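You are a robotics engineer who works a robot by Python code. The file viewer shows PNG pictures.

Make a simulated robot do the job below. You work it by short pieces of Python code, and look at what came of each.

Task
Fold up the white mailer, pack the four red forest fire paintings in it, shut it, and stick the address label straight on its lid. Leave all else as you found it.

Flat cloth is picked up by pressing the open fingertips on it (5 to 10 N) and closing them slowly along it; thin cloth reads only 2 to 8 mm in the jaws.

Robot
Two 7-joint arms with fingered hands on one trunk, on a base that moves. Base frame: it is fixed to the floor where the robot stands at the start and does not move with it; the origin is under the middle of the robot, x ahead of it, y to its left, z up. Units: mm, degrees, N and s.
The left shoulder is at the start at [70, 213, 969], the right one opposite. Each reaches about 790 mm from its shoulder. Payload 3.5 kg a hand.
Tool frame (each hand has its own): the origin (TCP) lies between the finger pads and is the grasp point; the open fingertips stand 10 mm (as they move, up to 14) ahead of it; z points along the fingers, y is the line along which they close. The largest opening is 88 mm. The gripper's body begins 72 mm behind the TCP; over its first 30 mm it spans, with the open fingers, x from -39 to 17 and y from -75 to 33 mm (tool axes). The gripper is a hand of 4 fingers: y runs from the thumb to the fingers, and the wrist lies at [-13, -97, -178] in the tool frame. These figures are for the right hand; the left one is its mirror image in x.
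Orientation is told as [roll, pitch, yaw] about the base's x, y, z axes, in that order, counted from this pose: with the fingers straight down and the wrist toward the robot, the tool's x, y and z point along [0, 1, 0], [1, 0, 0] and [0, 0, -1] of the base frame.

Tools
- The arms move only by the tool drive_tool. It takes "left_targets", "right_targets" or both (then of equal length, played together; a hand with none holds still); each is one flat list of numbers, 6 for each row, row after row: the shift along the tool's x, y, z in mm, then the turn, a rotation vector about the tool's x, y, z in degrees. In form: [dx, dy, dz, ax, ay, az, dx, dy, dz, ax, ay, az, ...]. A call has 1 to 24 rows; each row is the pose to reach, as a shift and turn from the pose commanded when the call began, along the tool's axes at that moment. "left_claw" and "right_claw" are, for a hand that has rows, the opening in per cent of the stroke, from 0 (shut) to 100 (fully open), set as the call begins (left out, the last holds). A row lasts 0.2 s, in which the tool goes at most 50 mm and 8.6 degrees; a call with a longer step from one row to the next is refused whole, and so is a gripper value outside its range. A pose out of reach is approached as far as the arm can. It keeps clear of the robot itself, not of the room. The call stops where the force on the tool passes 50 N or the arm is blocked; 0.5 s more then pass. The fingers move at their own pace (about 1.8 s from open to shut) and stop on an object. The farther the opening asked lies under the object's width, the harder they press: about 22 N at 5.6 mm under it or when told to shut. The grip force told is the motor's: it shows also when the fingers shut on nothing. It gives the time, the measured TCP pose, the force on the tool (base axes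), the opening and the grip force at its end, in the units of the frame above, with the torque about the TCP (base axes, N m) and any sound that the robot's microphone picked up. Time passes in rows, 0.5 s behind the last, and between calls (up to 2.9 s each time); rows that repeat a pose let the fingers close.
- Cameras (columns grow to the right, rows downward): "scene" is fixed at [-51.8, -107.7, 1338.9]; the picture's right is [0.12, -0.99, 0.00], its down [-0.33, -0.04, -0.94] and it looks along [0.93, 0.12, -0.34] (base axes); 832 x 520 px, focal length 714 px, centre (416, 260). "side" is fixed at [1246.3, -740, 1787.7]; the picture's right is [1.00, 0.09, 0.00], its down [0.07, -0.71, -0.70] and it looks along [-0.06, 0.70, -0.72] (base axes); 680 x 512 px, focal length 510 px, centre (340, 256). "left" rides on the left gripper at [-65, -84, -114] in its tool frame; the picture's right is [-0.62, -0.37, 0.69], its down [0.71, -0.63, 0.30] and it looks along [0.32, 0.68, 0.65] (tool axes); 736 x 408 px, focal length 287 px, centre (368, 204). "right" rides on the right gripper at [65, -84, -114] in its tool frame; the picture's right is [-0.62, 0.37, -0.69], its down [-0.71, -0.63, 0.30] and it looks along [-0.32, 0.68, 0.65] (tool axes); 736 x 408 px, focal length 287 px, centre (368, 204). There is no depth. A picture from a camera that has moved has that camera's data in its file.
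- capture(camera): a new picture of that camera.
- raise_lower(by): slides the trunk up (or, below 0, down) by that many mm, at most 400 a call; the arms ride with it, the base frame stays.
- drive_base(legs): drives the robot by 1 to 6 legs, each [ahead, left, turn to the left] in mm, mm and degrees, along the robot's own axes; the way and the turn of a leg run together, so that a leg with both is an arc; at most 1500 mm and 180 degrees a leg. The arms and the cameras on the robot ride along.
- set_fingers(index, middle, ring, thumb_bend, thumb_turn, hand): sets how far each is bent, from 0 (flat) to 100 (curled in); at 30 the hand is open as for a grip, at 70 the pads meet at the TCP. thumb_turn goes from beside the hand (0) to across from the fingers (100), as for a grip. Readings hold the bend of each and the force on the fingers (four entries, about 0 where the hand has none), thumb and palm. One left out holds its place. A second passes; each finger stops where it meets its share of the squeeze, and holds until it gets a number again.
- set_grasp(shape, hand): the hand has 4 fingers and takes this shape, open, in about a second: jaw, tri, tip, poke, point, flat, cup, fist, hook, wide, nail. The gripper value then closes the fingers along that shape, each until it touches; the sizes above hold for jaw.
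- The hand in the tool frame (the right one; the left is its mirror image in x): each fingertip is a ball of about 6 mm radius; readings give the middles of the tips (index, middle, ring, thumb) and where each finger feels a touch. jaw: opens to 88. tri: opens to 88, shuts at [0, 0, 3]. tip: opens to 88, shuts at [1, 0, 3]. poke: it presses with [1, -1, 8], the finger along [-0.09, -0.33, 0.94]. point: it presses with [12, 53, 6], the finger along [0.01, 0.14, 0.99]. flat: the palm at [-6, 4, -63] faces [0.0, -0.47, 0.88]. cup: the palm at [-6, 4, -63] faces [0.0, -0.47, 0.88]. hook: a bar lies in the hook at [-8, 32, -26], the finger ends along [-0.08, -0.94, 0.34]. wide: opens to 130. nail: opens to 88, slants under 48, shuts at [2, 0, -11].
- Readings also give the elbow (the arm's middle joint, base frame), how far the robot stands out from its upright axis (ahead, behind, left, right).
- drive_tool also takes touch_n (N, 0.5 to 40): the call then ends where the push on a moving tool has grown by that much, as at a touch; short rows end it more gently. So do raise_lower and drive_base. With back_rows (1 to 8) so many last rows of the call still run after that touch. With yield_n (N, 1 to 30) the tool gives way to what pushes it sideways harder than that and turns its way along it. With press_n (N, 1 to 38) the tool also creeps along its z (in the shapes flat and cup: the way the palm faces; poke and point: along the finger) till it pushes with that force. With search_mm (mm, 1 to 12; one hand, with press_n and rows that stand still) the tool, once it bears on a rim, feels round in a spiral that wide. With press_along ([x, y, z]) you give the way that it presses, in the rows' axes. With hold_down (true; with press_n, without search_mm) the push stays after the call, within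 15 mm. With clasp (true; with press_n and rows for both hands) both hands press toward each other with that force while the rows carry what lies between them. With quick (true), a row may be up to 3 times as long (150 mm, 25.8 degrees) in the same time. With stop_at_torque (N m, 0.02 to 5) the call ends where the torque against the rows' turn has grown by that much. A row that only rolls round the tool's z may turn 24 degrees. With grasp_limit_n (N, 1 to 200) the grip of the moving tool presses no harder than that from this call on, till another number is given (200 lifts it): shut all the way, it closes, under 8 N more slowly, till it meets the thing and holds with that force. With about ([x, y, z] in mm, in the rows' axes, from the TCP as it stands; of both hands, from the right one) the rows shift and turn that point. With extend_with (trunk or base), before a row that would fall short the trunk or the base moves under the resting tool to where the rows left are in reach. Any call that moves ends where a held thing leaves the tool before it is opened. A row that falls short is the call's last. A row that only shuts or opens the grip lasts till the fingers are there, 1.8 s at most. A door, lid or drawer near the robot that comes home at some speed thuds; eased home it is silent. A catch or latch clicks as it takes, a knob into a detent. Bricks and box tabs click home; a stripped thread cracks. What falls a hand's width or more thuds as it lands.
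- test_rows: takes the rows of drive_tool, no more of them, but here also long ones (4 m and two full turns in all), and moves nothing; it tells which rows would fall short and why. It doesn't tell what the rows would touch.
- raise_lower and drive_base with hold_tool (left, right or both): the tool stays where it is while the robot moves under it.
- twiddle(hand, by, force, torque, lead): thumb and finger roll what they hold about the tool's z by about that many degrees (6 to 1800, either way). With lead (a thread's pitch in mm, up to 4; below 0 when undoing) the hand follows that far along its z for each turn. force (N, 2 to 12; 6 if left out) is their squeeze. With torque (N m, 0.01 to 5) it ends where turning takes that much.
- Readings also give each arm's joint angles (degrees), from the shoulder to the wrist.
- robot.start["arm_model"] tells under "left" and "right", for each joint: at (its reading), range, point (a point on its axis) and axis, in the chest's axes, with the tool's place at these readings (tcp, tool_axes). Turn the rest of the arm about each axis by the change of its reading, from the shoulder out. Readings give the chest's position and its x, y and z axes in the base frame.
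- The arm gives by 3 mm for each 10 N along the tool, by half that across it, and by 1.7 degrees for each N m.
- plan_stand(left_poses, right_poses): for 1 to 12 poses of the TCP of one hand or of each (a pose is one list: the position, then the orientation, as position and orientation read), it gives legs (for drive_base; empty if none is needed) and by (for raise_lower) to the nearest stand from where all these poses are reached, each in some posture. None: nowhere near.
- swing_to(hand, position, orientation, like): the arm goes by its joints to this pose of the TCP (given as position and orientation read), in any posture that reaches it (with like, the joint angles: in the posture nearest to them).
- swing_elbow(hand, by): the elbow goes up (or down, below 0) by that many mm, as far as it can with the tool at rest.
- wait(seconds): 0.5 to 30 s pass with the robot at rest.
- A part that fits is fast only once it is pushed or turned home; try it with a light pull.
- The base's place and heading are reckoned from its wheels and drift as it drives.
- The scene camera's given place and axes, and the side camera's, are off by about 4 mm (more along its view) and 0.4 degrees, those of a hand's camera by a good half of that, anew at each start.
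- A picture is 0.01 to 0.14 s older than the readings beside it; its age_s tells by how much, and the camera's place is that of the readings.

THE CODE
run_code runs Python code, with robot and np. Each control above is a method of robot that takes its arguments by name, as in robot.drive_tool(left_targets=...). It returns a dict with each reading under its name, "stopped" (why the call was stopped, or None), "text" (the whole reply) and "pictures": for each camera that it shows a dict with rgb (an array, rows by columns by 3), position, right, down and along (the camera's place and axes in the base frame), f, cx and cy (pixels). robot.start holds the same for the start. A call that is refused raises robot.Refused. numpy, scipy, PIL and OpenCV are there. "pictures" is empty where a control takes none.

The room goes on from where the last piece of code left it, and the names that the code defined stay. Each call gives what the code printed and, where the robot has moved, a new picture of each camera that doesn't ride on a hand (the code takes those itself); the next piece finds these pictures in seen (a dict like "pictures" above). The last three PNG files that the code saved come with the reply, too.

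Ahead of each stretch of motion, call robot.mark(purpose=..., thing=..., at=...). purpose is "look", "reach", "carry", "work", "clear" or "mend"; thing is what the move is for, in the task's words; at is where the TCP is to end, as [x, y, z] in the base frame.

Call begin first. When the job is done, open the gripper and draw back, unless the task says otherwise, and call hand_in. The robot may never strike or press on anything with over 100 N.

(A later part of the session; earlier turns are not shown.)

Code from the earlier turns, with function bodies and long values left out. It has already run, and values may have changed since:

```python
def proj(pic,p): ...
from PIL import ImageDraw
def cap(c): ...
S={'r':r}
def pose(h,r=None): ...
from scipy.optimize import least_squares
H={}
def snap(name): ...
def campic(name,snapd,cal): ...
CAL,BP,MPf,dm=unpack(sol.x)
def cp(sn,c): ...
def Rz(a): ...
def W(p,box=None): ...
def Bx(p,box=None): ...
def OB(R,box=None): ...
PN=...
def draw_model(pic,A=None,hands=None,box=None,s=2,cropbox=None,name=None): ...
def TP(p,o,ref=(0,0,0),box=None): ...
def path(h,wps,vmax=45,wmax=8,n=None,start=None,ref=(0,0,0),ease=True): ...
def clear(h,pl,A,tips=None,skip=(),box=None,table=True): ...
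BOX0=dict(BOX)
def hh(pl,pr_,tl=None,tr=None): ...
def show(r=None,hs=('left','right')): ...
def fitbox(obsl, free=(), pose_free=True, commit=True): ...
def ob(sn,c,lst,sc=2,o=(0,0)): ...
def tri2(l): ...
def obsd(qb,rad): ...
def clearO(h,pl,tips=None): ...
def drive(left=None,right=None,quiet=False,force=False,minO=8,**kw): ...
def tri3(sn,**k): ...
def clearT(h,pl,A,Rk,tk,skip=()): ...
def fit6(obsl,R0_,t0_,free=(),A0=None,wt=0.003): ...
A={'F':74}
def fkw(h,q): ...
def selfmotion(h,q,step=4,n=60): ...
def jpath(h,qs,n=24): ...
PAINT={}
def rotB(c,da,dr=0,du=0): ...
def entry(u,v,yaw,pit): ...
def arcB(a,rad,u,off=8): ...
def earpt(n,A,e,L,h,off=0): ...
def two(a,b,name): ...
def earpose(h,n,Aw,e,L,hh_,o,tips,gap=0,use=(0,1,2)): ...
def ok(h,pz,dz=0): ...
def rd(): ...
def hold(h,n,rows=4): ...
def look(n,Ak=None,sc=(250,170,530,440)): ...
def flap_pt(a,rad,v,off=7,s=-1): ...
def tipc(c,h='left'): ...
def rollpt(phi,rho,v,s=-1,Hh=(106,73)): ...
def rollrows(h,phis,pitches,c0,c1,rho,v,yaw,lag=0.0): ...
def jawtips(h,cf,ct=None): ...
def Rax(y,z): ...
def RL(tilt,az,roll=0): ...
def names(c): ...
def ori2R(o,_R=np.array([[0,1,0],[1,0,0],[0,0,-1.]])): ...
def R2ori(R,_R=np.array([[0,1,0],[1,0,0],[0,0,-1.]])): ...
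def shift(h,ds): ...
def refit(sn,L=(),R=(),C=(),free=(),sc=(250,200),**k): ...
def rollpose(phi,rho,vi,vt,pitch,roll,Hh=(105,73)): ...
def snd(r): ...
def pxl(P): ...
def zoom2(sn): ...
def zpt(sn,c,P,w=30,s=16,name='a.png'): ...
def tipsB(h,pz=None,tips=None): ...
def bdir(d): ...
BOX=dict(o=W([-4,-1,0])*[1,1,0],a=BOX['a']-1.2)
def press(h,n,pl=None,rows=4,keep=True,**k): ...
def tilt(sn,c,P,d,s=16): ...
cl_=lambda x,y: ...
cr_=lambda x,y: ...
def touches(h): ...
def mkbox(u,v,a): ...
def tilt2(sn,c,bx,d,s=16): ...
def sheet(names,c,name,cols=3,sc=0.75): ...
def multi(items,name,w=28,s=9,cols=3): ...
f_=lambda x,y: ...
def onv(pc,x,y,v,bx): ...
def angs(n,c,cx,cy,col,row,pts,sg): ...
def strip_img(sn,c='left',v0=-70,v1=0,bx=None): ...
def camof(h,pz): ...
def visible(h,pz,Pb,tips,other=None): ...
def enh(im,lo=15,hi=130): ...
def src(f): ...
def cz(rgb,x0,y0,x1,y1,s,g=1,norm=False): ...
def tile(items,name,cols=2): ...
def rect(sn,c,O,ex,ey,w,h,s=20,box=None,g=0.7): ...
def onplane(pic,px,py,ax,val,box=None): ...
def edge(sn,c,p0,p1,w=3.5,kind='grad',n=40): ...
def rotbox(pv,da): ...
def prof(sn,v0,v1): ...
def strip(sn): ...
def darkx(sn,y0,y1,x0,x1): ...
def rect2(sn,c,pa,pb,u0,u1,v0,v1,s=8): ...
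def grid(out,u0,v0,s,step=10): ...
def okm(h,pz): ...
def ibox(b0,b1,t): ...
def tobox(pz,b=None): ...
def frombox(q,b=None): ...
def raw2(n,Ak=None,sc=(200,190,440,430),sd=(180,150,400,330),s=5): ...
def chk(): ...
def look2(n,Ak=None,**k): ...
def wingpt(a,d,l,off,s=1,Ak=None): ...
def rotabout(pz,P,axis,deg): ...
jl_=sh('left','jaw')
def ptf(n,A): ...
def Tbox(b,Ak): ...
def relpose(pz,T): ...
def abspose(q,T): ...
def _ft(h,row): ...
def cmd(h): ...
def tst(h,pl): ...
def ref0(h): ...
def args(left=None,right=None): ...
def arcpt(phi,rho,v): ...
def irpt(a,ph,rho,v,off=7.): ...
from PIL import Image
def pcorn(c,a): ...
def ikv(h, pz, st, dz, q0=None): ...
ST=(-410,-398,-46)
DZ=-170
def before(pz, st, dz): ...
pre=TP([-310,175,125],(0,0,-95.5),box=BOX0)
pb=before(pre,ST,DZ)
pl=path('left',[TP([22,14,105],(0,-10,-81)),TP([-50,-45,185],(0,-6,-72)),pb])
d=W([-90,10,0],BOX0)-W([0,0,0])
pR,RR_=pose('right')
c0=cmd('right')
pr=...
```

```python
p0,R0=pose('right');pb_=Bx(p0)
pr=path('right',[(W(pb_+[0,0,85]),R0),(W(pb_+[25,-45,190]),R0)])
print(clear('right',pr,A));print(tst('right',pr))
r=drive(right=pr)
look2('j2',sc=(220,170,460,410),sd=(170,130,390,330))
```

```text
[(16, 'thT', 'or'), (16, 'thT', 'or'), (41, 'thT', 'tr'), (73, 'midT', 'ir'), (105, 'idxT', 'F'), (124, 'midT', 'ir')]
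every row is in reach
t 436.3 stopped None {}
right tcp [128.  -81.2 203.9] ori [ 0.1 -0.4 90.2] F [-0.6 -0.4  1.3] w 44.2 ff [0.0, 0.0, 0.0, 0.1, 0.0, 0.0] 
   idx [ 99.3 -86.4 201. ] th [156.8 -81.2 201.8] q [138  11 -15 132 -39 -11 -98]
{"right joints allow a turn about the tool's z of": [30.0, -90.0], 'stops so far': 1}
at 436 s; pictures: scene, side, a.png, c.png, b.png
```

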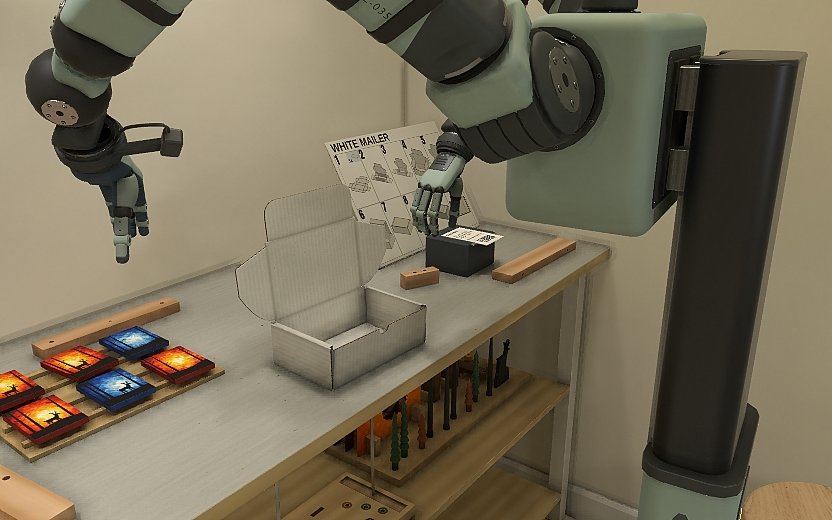

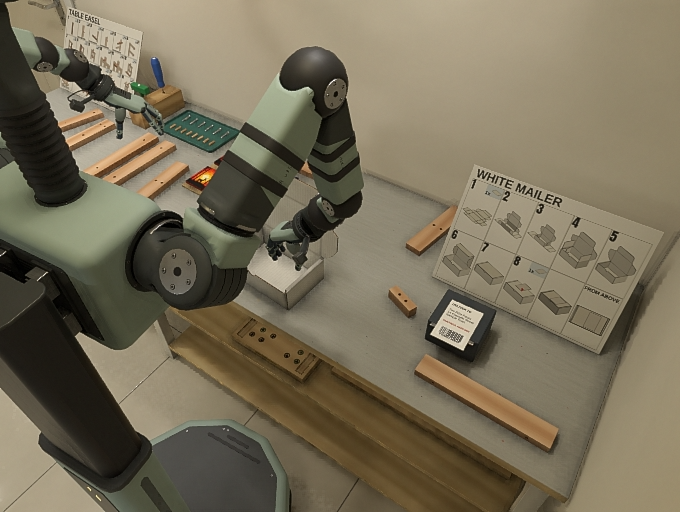

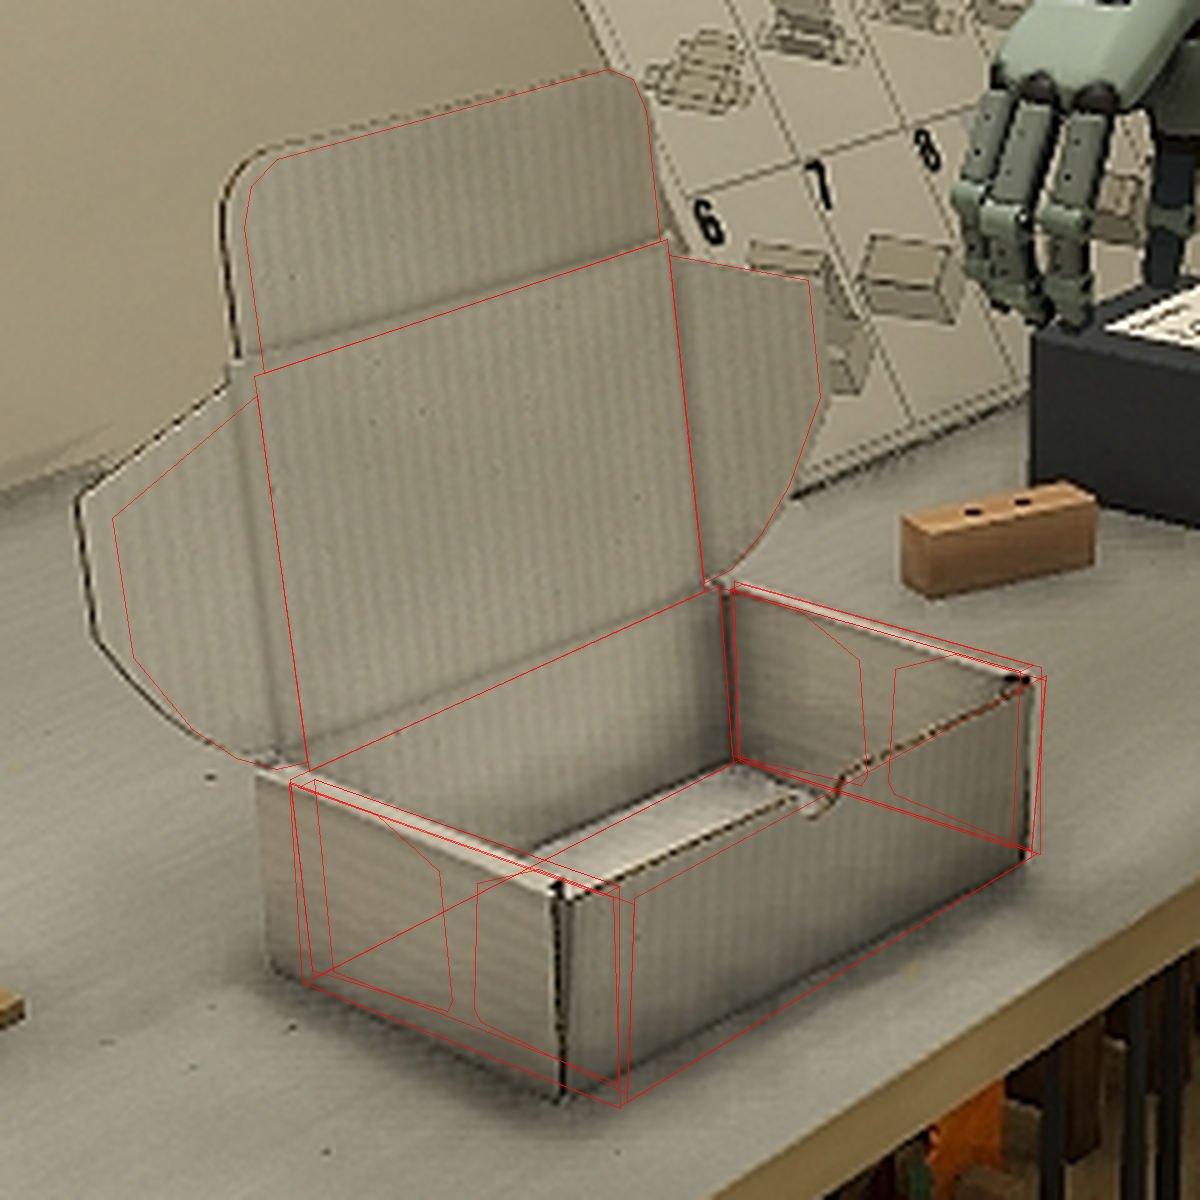

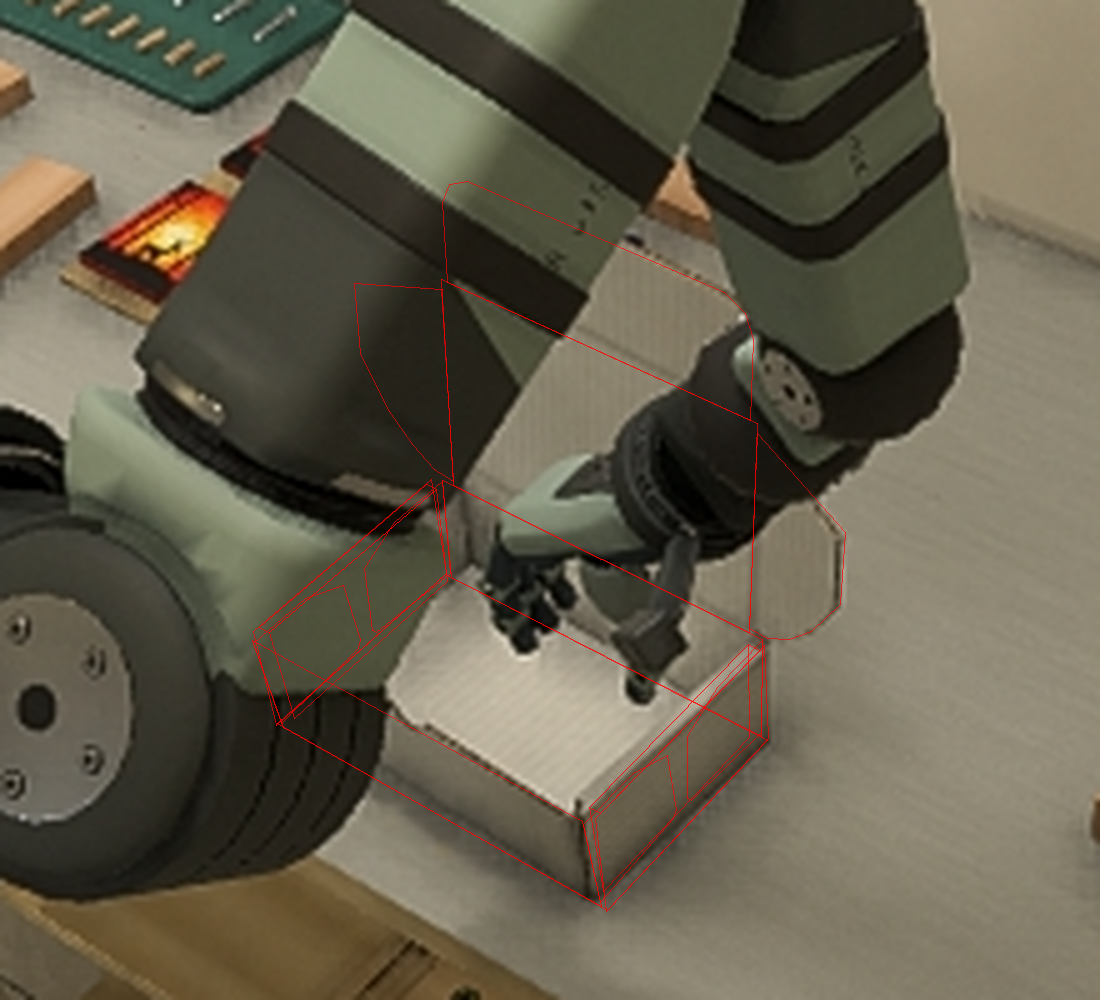

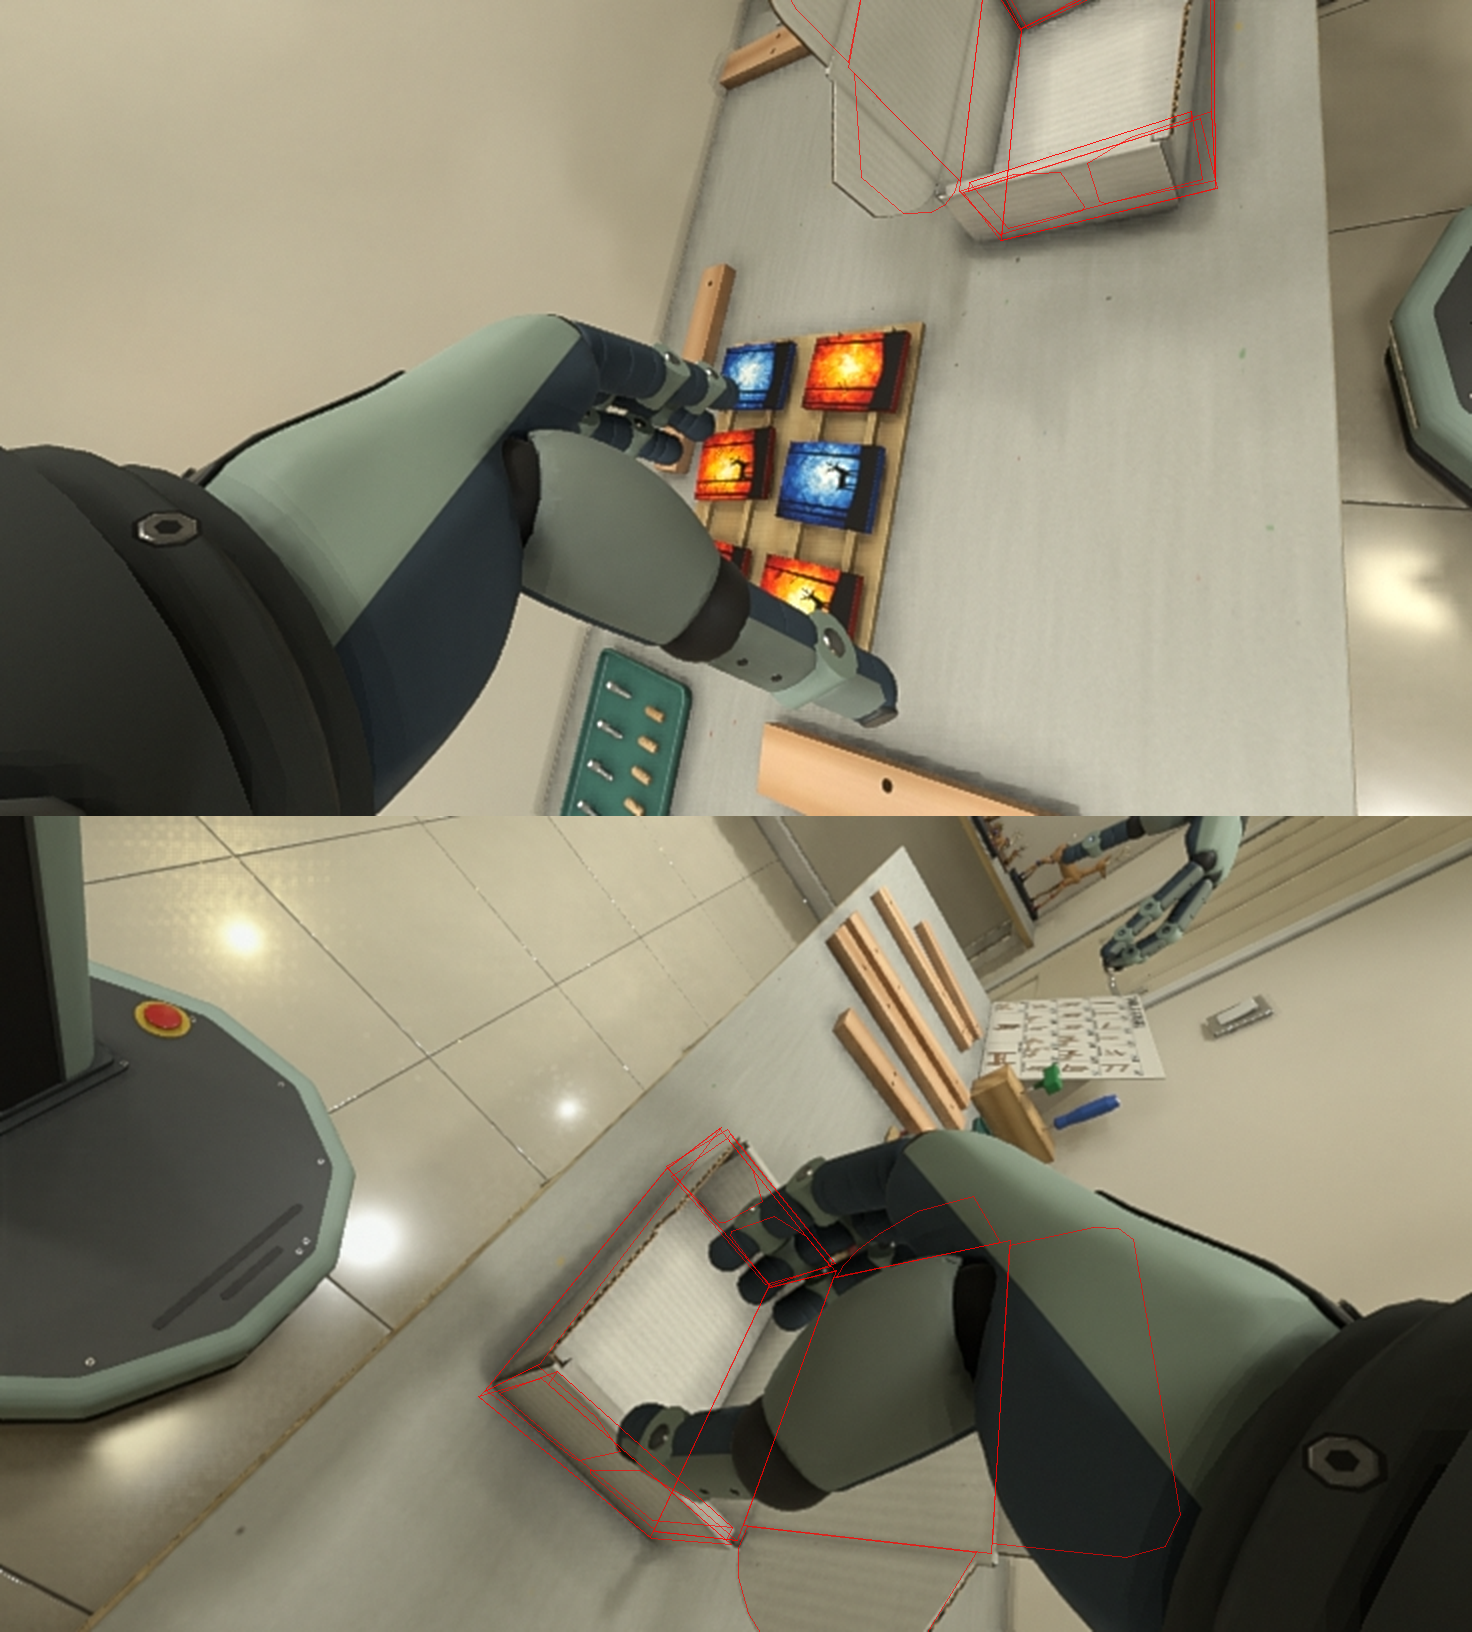

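```python
print(PN if not isinstance(PN,dict) else {k:v for k,v in PN.items() if k in('base','lid','wl','wr','tuck','B','F','ol')})
o_=ob('j2','scene',[('base',-110,-68,562,1102),('base',-110,68,272,968),('base',110,-68,1030,858),('wl',-158,238,76,503),('wl',-158,194,93,637),('lid',-97,266,232,363),('lid',97,266,668,235)],5,(220,170))
o_+=ob('j2','left',[('base',-110,-68,1181,203),('base',-110,68,978,241),('wl',-158,194,876,216),('wl',-158,238,833,180),('lid',-97,266,828,72)])
o_+=ob('j2','right',[('base',110,-68,489,572),('base',110,68,657,717)])
o_+=ob('j2','side',[('base',110,-68,590,897),('base',110,68,768,742),('wr',158,238,845,535),('wr',158,194,838,607)],5,(170,130))
fitbox(o_,free=('B','lid','wl','wr'))
raw2('j2',A,sc=(220,170,460,410),sd=(170,130,390,330))
tile([cz(H['j2']['left']['rgb'],330,150,480,330,6),cz(H['j1']['side']['rgb'],175,135,290,215,8)],'b.png')
```

```text
{'base': (None, None, None, [(-109, -67), (109, -67), (109, 67), (-109, 67)]), 'F': ('base', (0, -67), (-1, 0), [(-105, -67), (105, -67), (105, -137), (-105, -137)]), 'B': ('base', (0, 67), (1, 0), [(-105, 67), (105, 67), (105, 136), (-105, 136)]), 'lid': ('B', (0, 136), (1, 0), [(-97, 136), (97, 136), (97, 266), (-97, 266)]), 'tuck': ('lid', (0, 266), (1, 0), [(-93, 266), (93, 266), (93, 312), (88, 324), (76, 330), (-76, 330), (-88, 324), (-93, 312)]), 'wr': ('lid', (97, 0), (0, -1), [(97, 139), (110, 141), (125, 150), (140, 165), (158, 194), (158, 238), (97, 260)]), 'wl': ('lid', (-97, 0), (0, 1), [(-97, 139), (-110, 141), (-125, 150), (-140, 165), (-158, 194), (-158, 238), (-97, 260)]), 'ol': ('base', (-109, 0), (0, 1), [(-109, -68), (-179, -68), (-179, 68), (-109, 68)])}
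box in BOX0 [-91.7  19.1   0. ] -7.85 {'B': np.float64(85.0), 'lid': np.float64(-0.6), 'wl': np.float64(-1.9), 'wr': np.float64(11.9)} res [-0.3 -0.5 -0.3 -1.  -0.7 -0.1 -0.1 -0.6  0.6  0.2 -0.5  0.2  0.7  0.2  1.3  1.5  0.6  1.  -0.2  0.7  0.5  1.5  0.1  0.8 -0.  -0.1 -3.3  6.1  1.4
  1.1  1.3 -0.5  0.1  0.6  0.4  0.6]
at 436 s; pictures: a.png, c.png, b.png
```

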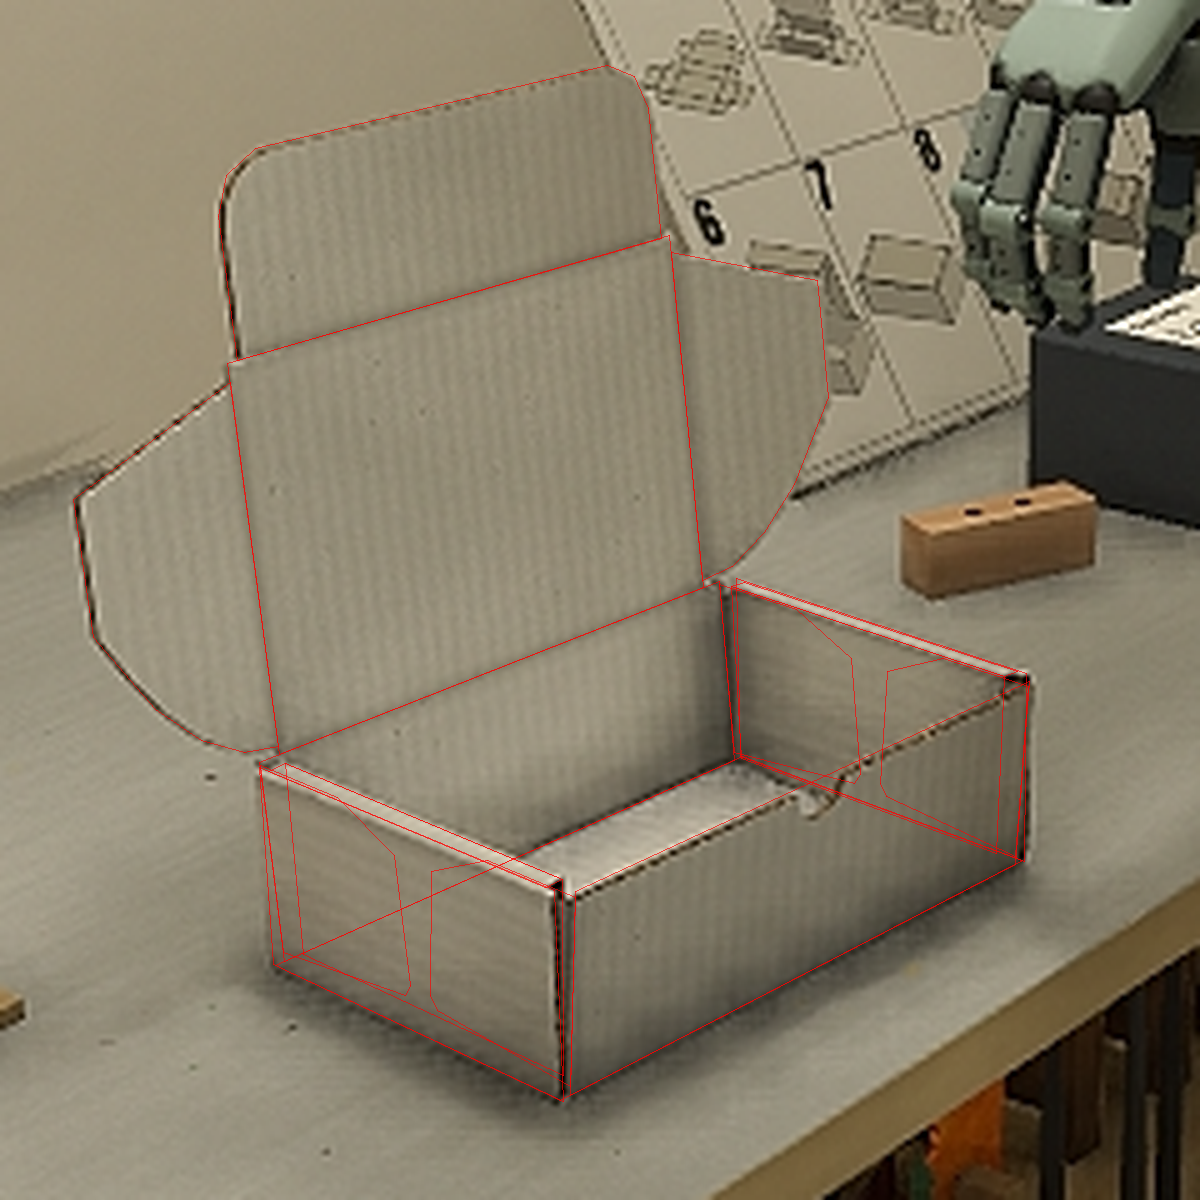

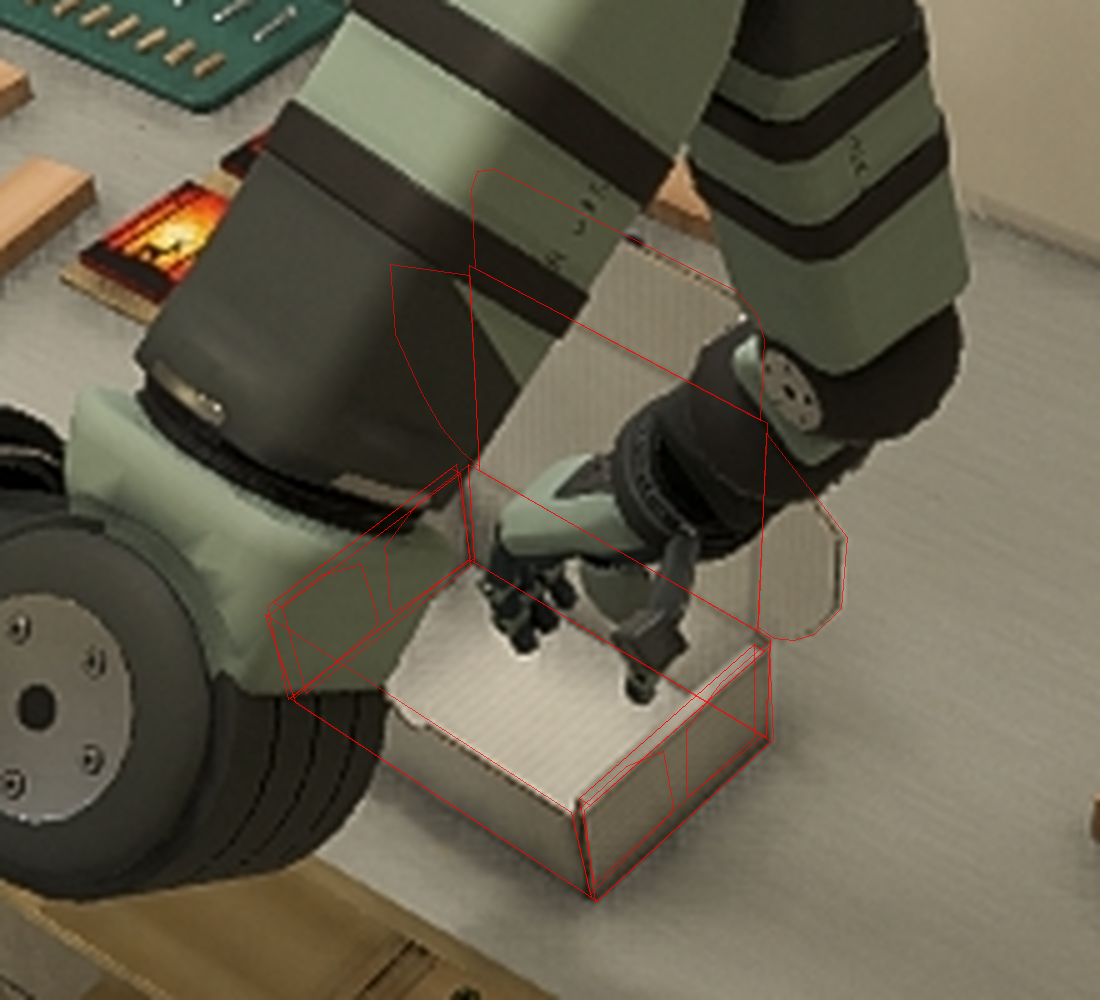

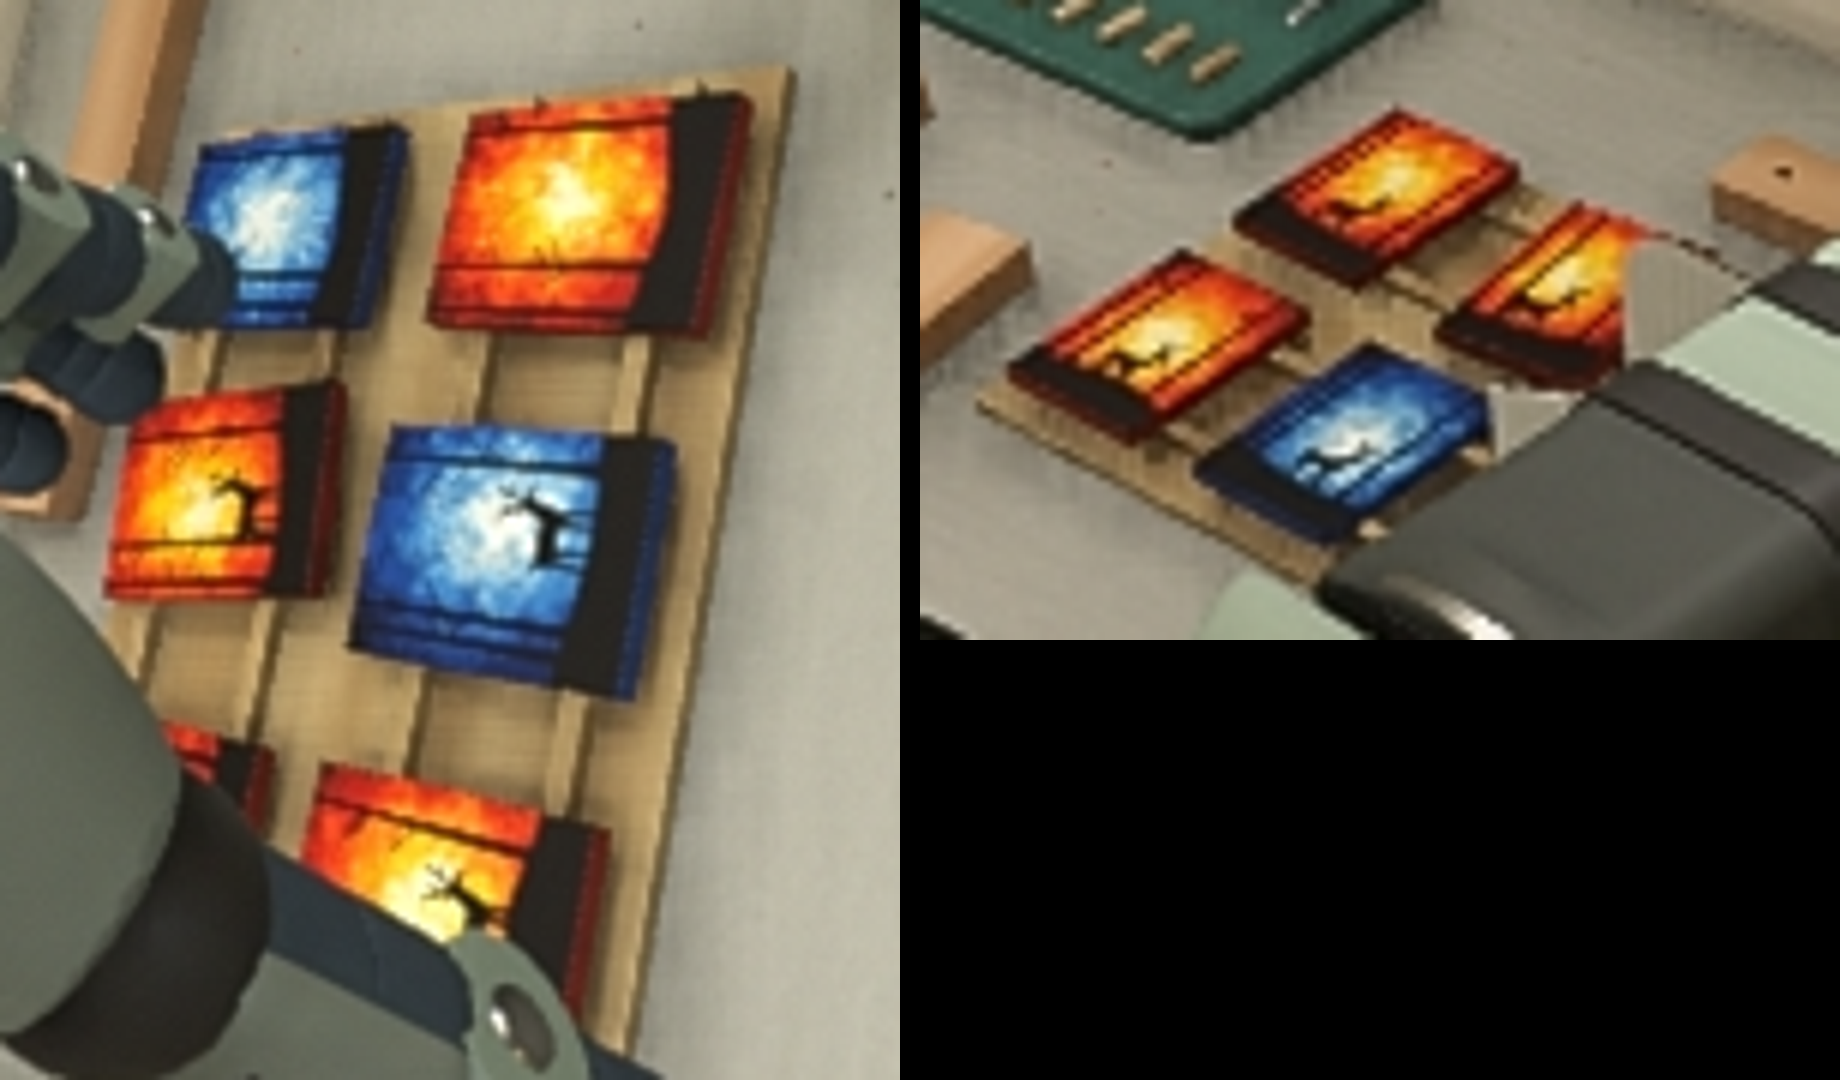

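```python
CN={'FL':(-1,-1),'FR':(1,-1),'BR':(1,1),'BL':(-1,1)}
def pob(sn,c,sc,o,lst): return [(sn,c,k,cn,o[0]+x/sc,o[1]+y/sc) for k,cn,x,y in lst]
po=pob('j0','scene',6,(0,280),[('P1','FL',1052,594),('P1','FR',1290,498),('P1','BR',1078,393),('P1','BL',847,486),('P2','FL',225,960),('P2','FR',533,823),('P2','BR',318,690),('P2','BL',18,816),('P3','FL',472,586),('P3','FR',713,478),('P3','BR',487,395),('P3','BL',243,497),('P4','FR',270,656),('P4','BR',83,540),('P1','FLb',1055,625),('P2','FLb',230,993),('P3','FLb',474,613)])
po+=pob('j2','left',6,(330,150),[('P1','FL',697,336),('P1','FR',738,93),('P1','BR',472,114),('P1','BL',427,323),('P3','FL',308,597),('P3','FR',335,381),('P3','BL',104,598),('P2','FR',595,828),('P2','BR',322,763),('P4','FR',258,746)])
po+=pob('j1','side',8,(175,135),[('P2','FL',85,366),('P2','FR',210,428),('P2','BR',390,310),('P2','BL',263,250),('P4','FL',313,215),('P4','FR',435,272),('P4','BR',600,162),('P4','BL',478,108),('P3','FL',515,325),('P3','BL',658,203)])
ks=list(PAINT)
def ppos(x,k,cn):
    i=ks.index(k);s=CN[cn[:2]];return np.array([x[3*i],x[3*i+1],x[14]-(x[15] if cn.endswith('b') else 0)])+Rz(x[3*i+2])@np.array([s[0]*x[12]/2,s[1]*x[13]/2,0])
pcs={(o[0],o[1]):cp(o[0],o[1]) for o in po}
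f_=lambda x:np.concatenate([proj(pcs[sn,c],W(ppos(x,k,cn),BOX0))-[px,py] for sn,c,k,cn,px,py in po])
x0=np.r_[np.concatenate([[PAINT[k][0][0],PAINT[k][0][1],PAINT[k][1]] for k in ks]),68,92,22,8]
s_=least_squares(f_,x0,loss='soft_l1');print(s_.x.round(1));print(f_(s_.x).round(1))
for i,k in enumerate(ks): PAINT[k]=(np.array([s_.x[3*i],s_.x[3*i+1],s_.x[14]]),s_.x[3*i+2])
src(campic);print(CAL);print(S['r'].keys())
```

```text
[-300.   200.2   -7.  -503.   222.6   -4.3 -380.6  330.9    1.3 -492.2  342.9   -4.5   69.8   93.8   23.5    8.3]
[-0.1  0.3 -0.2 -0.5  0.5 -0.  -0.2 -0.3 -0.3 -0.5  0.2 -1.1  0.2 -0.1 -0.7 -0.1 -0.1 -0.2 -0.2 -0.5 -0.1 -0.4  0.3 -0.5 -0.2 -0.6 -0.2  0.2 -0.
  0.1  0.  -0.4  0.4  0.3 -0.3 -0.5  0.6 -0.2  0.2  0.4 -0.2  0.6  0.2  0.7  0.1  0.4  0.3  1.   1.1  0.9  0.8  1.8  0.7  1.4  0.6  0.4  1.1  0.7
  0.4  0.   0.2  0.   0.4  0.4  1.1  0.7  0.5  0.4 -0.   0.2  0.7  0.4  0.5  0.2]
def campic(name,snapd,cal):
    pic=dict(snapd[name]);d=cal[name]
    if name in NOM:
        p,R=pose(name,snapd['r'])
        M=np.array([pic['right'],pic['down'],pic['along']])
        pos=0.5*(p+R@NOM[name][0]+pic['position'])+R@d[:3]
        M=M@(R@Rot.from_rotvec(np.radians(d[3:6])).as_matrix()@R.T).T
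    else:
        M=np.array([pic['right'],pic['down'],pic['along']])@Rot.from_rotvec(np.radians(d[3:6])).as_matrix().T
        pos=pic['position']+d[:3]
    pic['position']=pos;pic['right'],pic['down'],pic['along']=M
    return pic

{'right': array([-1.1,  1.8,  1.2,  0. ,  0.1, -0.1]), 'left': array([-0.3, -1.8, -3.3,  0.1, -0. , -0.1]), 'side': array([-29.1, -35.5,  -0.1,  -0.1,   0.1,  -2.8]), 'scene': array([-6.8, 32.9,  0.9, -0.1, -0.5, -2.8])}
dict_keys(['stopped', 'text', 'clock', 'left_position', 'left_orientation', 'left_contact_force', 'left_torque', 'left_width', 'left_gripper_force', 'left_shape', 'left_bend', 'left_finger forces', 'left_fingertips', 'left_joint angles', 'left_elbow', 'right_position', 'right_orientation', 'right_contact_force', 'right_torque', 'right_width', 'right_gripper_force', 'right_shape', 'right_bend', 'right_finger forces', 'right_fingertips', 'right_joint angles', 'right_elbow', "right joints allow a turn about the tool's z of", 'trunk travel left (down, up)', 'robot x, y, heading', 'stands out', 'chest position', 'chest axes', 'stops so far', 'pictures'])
at 436 s; pictures: none, as the robot has not moved
```

```python
def legto(st):
    x,y,hd=S['r']['robot x, y, heading'];T=W([st[0],st[1],0],BOX0)[:2];ch=np.array(S['r']['chest position'])[:2]
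    th=BOX0['a']+90+st[2]-hd
    D=(Rz(-hd)@np.r_[T-[x,y],0]);v=Rz(-th/2)@D*(np.radians(th/2)/np.sin(np.radians(th/2)) if abs(th)>.1 else 1)
    return [float(v[0]),float(v[1]),float(th)],D
print(S['r']['robot x, y, heading'],Bx(np.r_[S['r']['robot x, y, heading'][:2],0],BOX0))
leg,D=legto((-412,-396,-46));print(leg,D)
robot.mark(purpose='reach',thing='red forest fire painting',at=list(map(float,pre[0])))
S['r']=robot.drive_base(legs=[leg]);show();print(S['r']['robot x, y, heading'],Bx(np.array(S['r']['chest position']),BOX0),S['r']['stands out'])
snap('j3')
```

```text
[775.2, -269.0, 64.0] [-118.3 -427.3 -800.2]
[-83.1193682525637, 292.6874447523656, -48.13181859454211] [ 42.2 292.4   0. ]
t 439.0 stopped None {}
left tcp [-240.3  125.6  295.1] ori [ -0.3   0.  -86.5] F [ 0.2  0.1 -0.1] w 82.8 ff [0.1, 0.0, 0.0, 0.1, 0.0, 0.0] 
   idx [-192.6  124.   291.6] th [-289.8  122.4  292.6] q [159  47  -8 106   2 -33 -83]
right tcp [  81.5 -275.4  203.3] ori [ 0.2 -0.5 47.6] F [-0.2 -0.1  0.4] w 44.2 ff [0.1, 0.1, 0.0, 0.0, 0.0, 0.0] 
   idx [  56.9 -259.8  200.4] th [ 102.7 -294.9  201.1] q [138  11 -15 132 -39 -11 -98]
{'stops so far': 1}
[540.3, -105.9, 17.0] [-399.  -394.   463.6] [531.0, 265.0, 498.0, 357.0]
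at 439 s; pictures: scene, side
```

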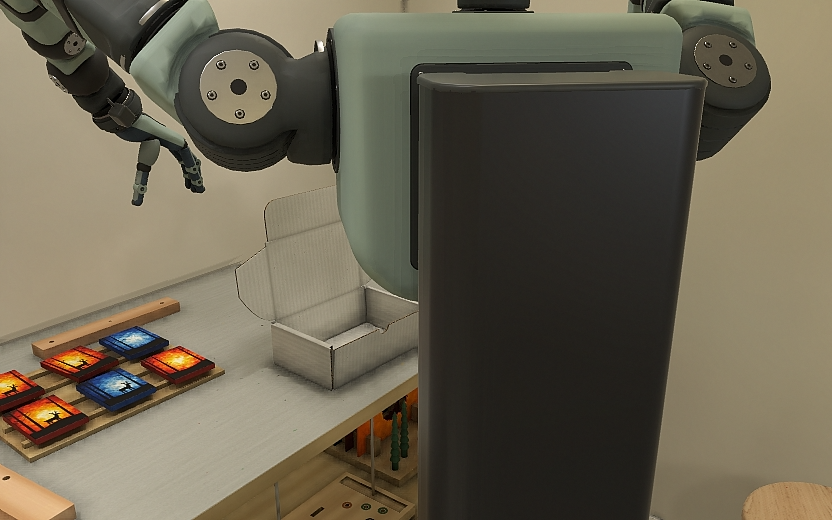

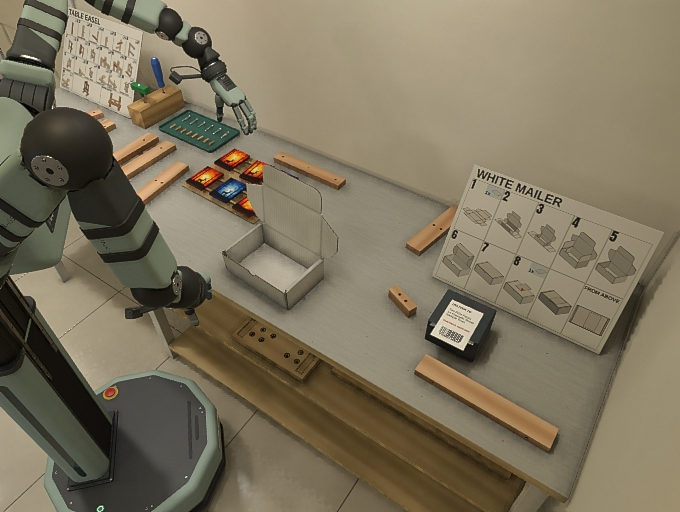

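```python
def dpaint(im,pic,s=2,cb=(0,0)):
    d=ImageDraw.Draw(im,'RGBA')
    for k,(c_,a_) in PAINT.items():
        Q=np.array(c_)+np.array([[-34.6,-46.6,0],[34.6,-46.6,0],[34.6,46.6,0],[-34.6,46.6,0]])@Rz(a_).T
        uv=(proj(pic,W(Q,BOX0))-cb[:2])*s
        d.line([tuple(x) for x in np.r_[uv,uv[:1]]],fill=(0,255,0,200))
    return im
pic=cp('j3','left');dpaint(draw_model(pic,A,s=2.6),pic,2.6).save('b.png')
draw_model(cp('j3','right'),A,s=2.6,name='a.png')
hs=[('left',S['r']),('right',S['r'])]
two(draw_model(cp('j3','side'),None,hands=hs,s=4,cropbox=(120,20,320,350)),draw_model(cp('j3','scene'),None,hands=hs,s=4,cropbox=(60,80,260,230)),'c.png')
```

```text
at 439 s; pictures: b.png, a.png, c.png
```

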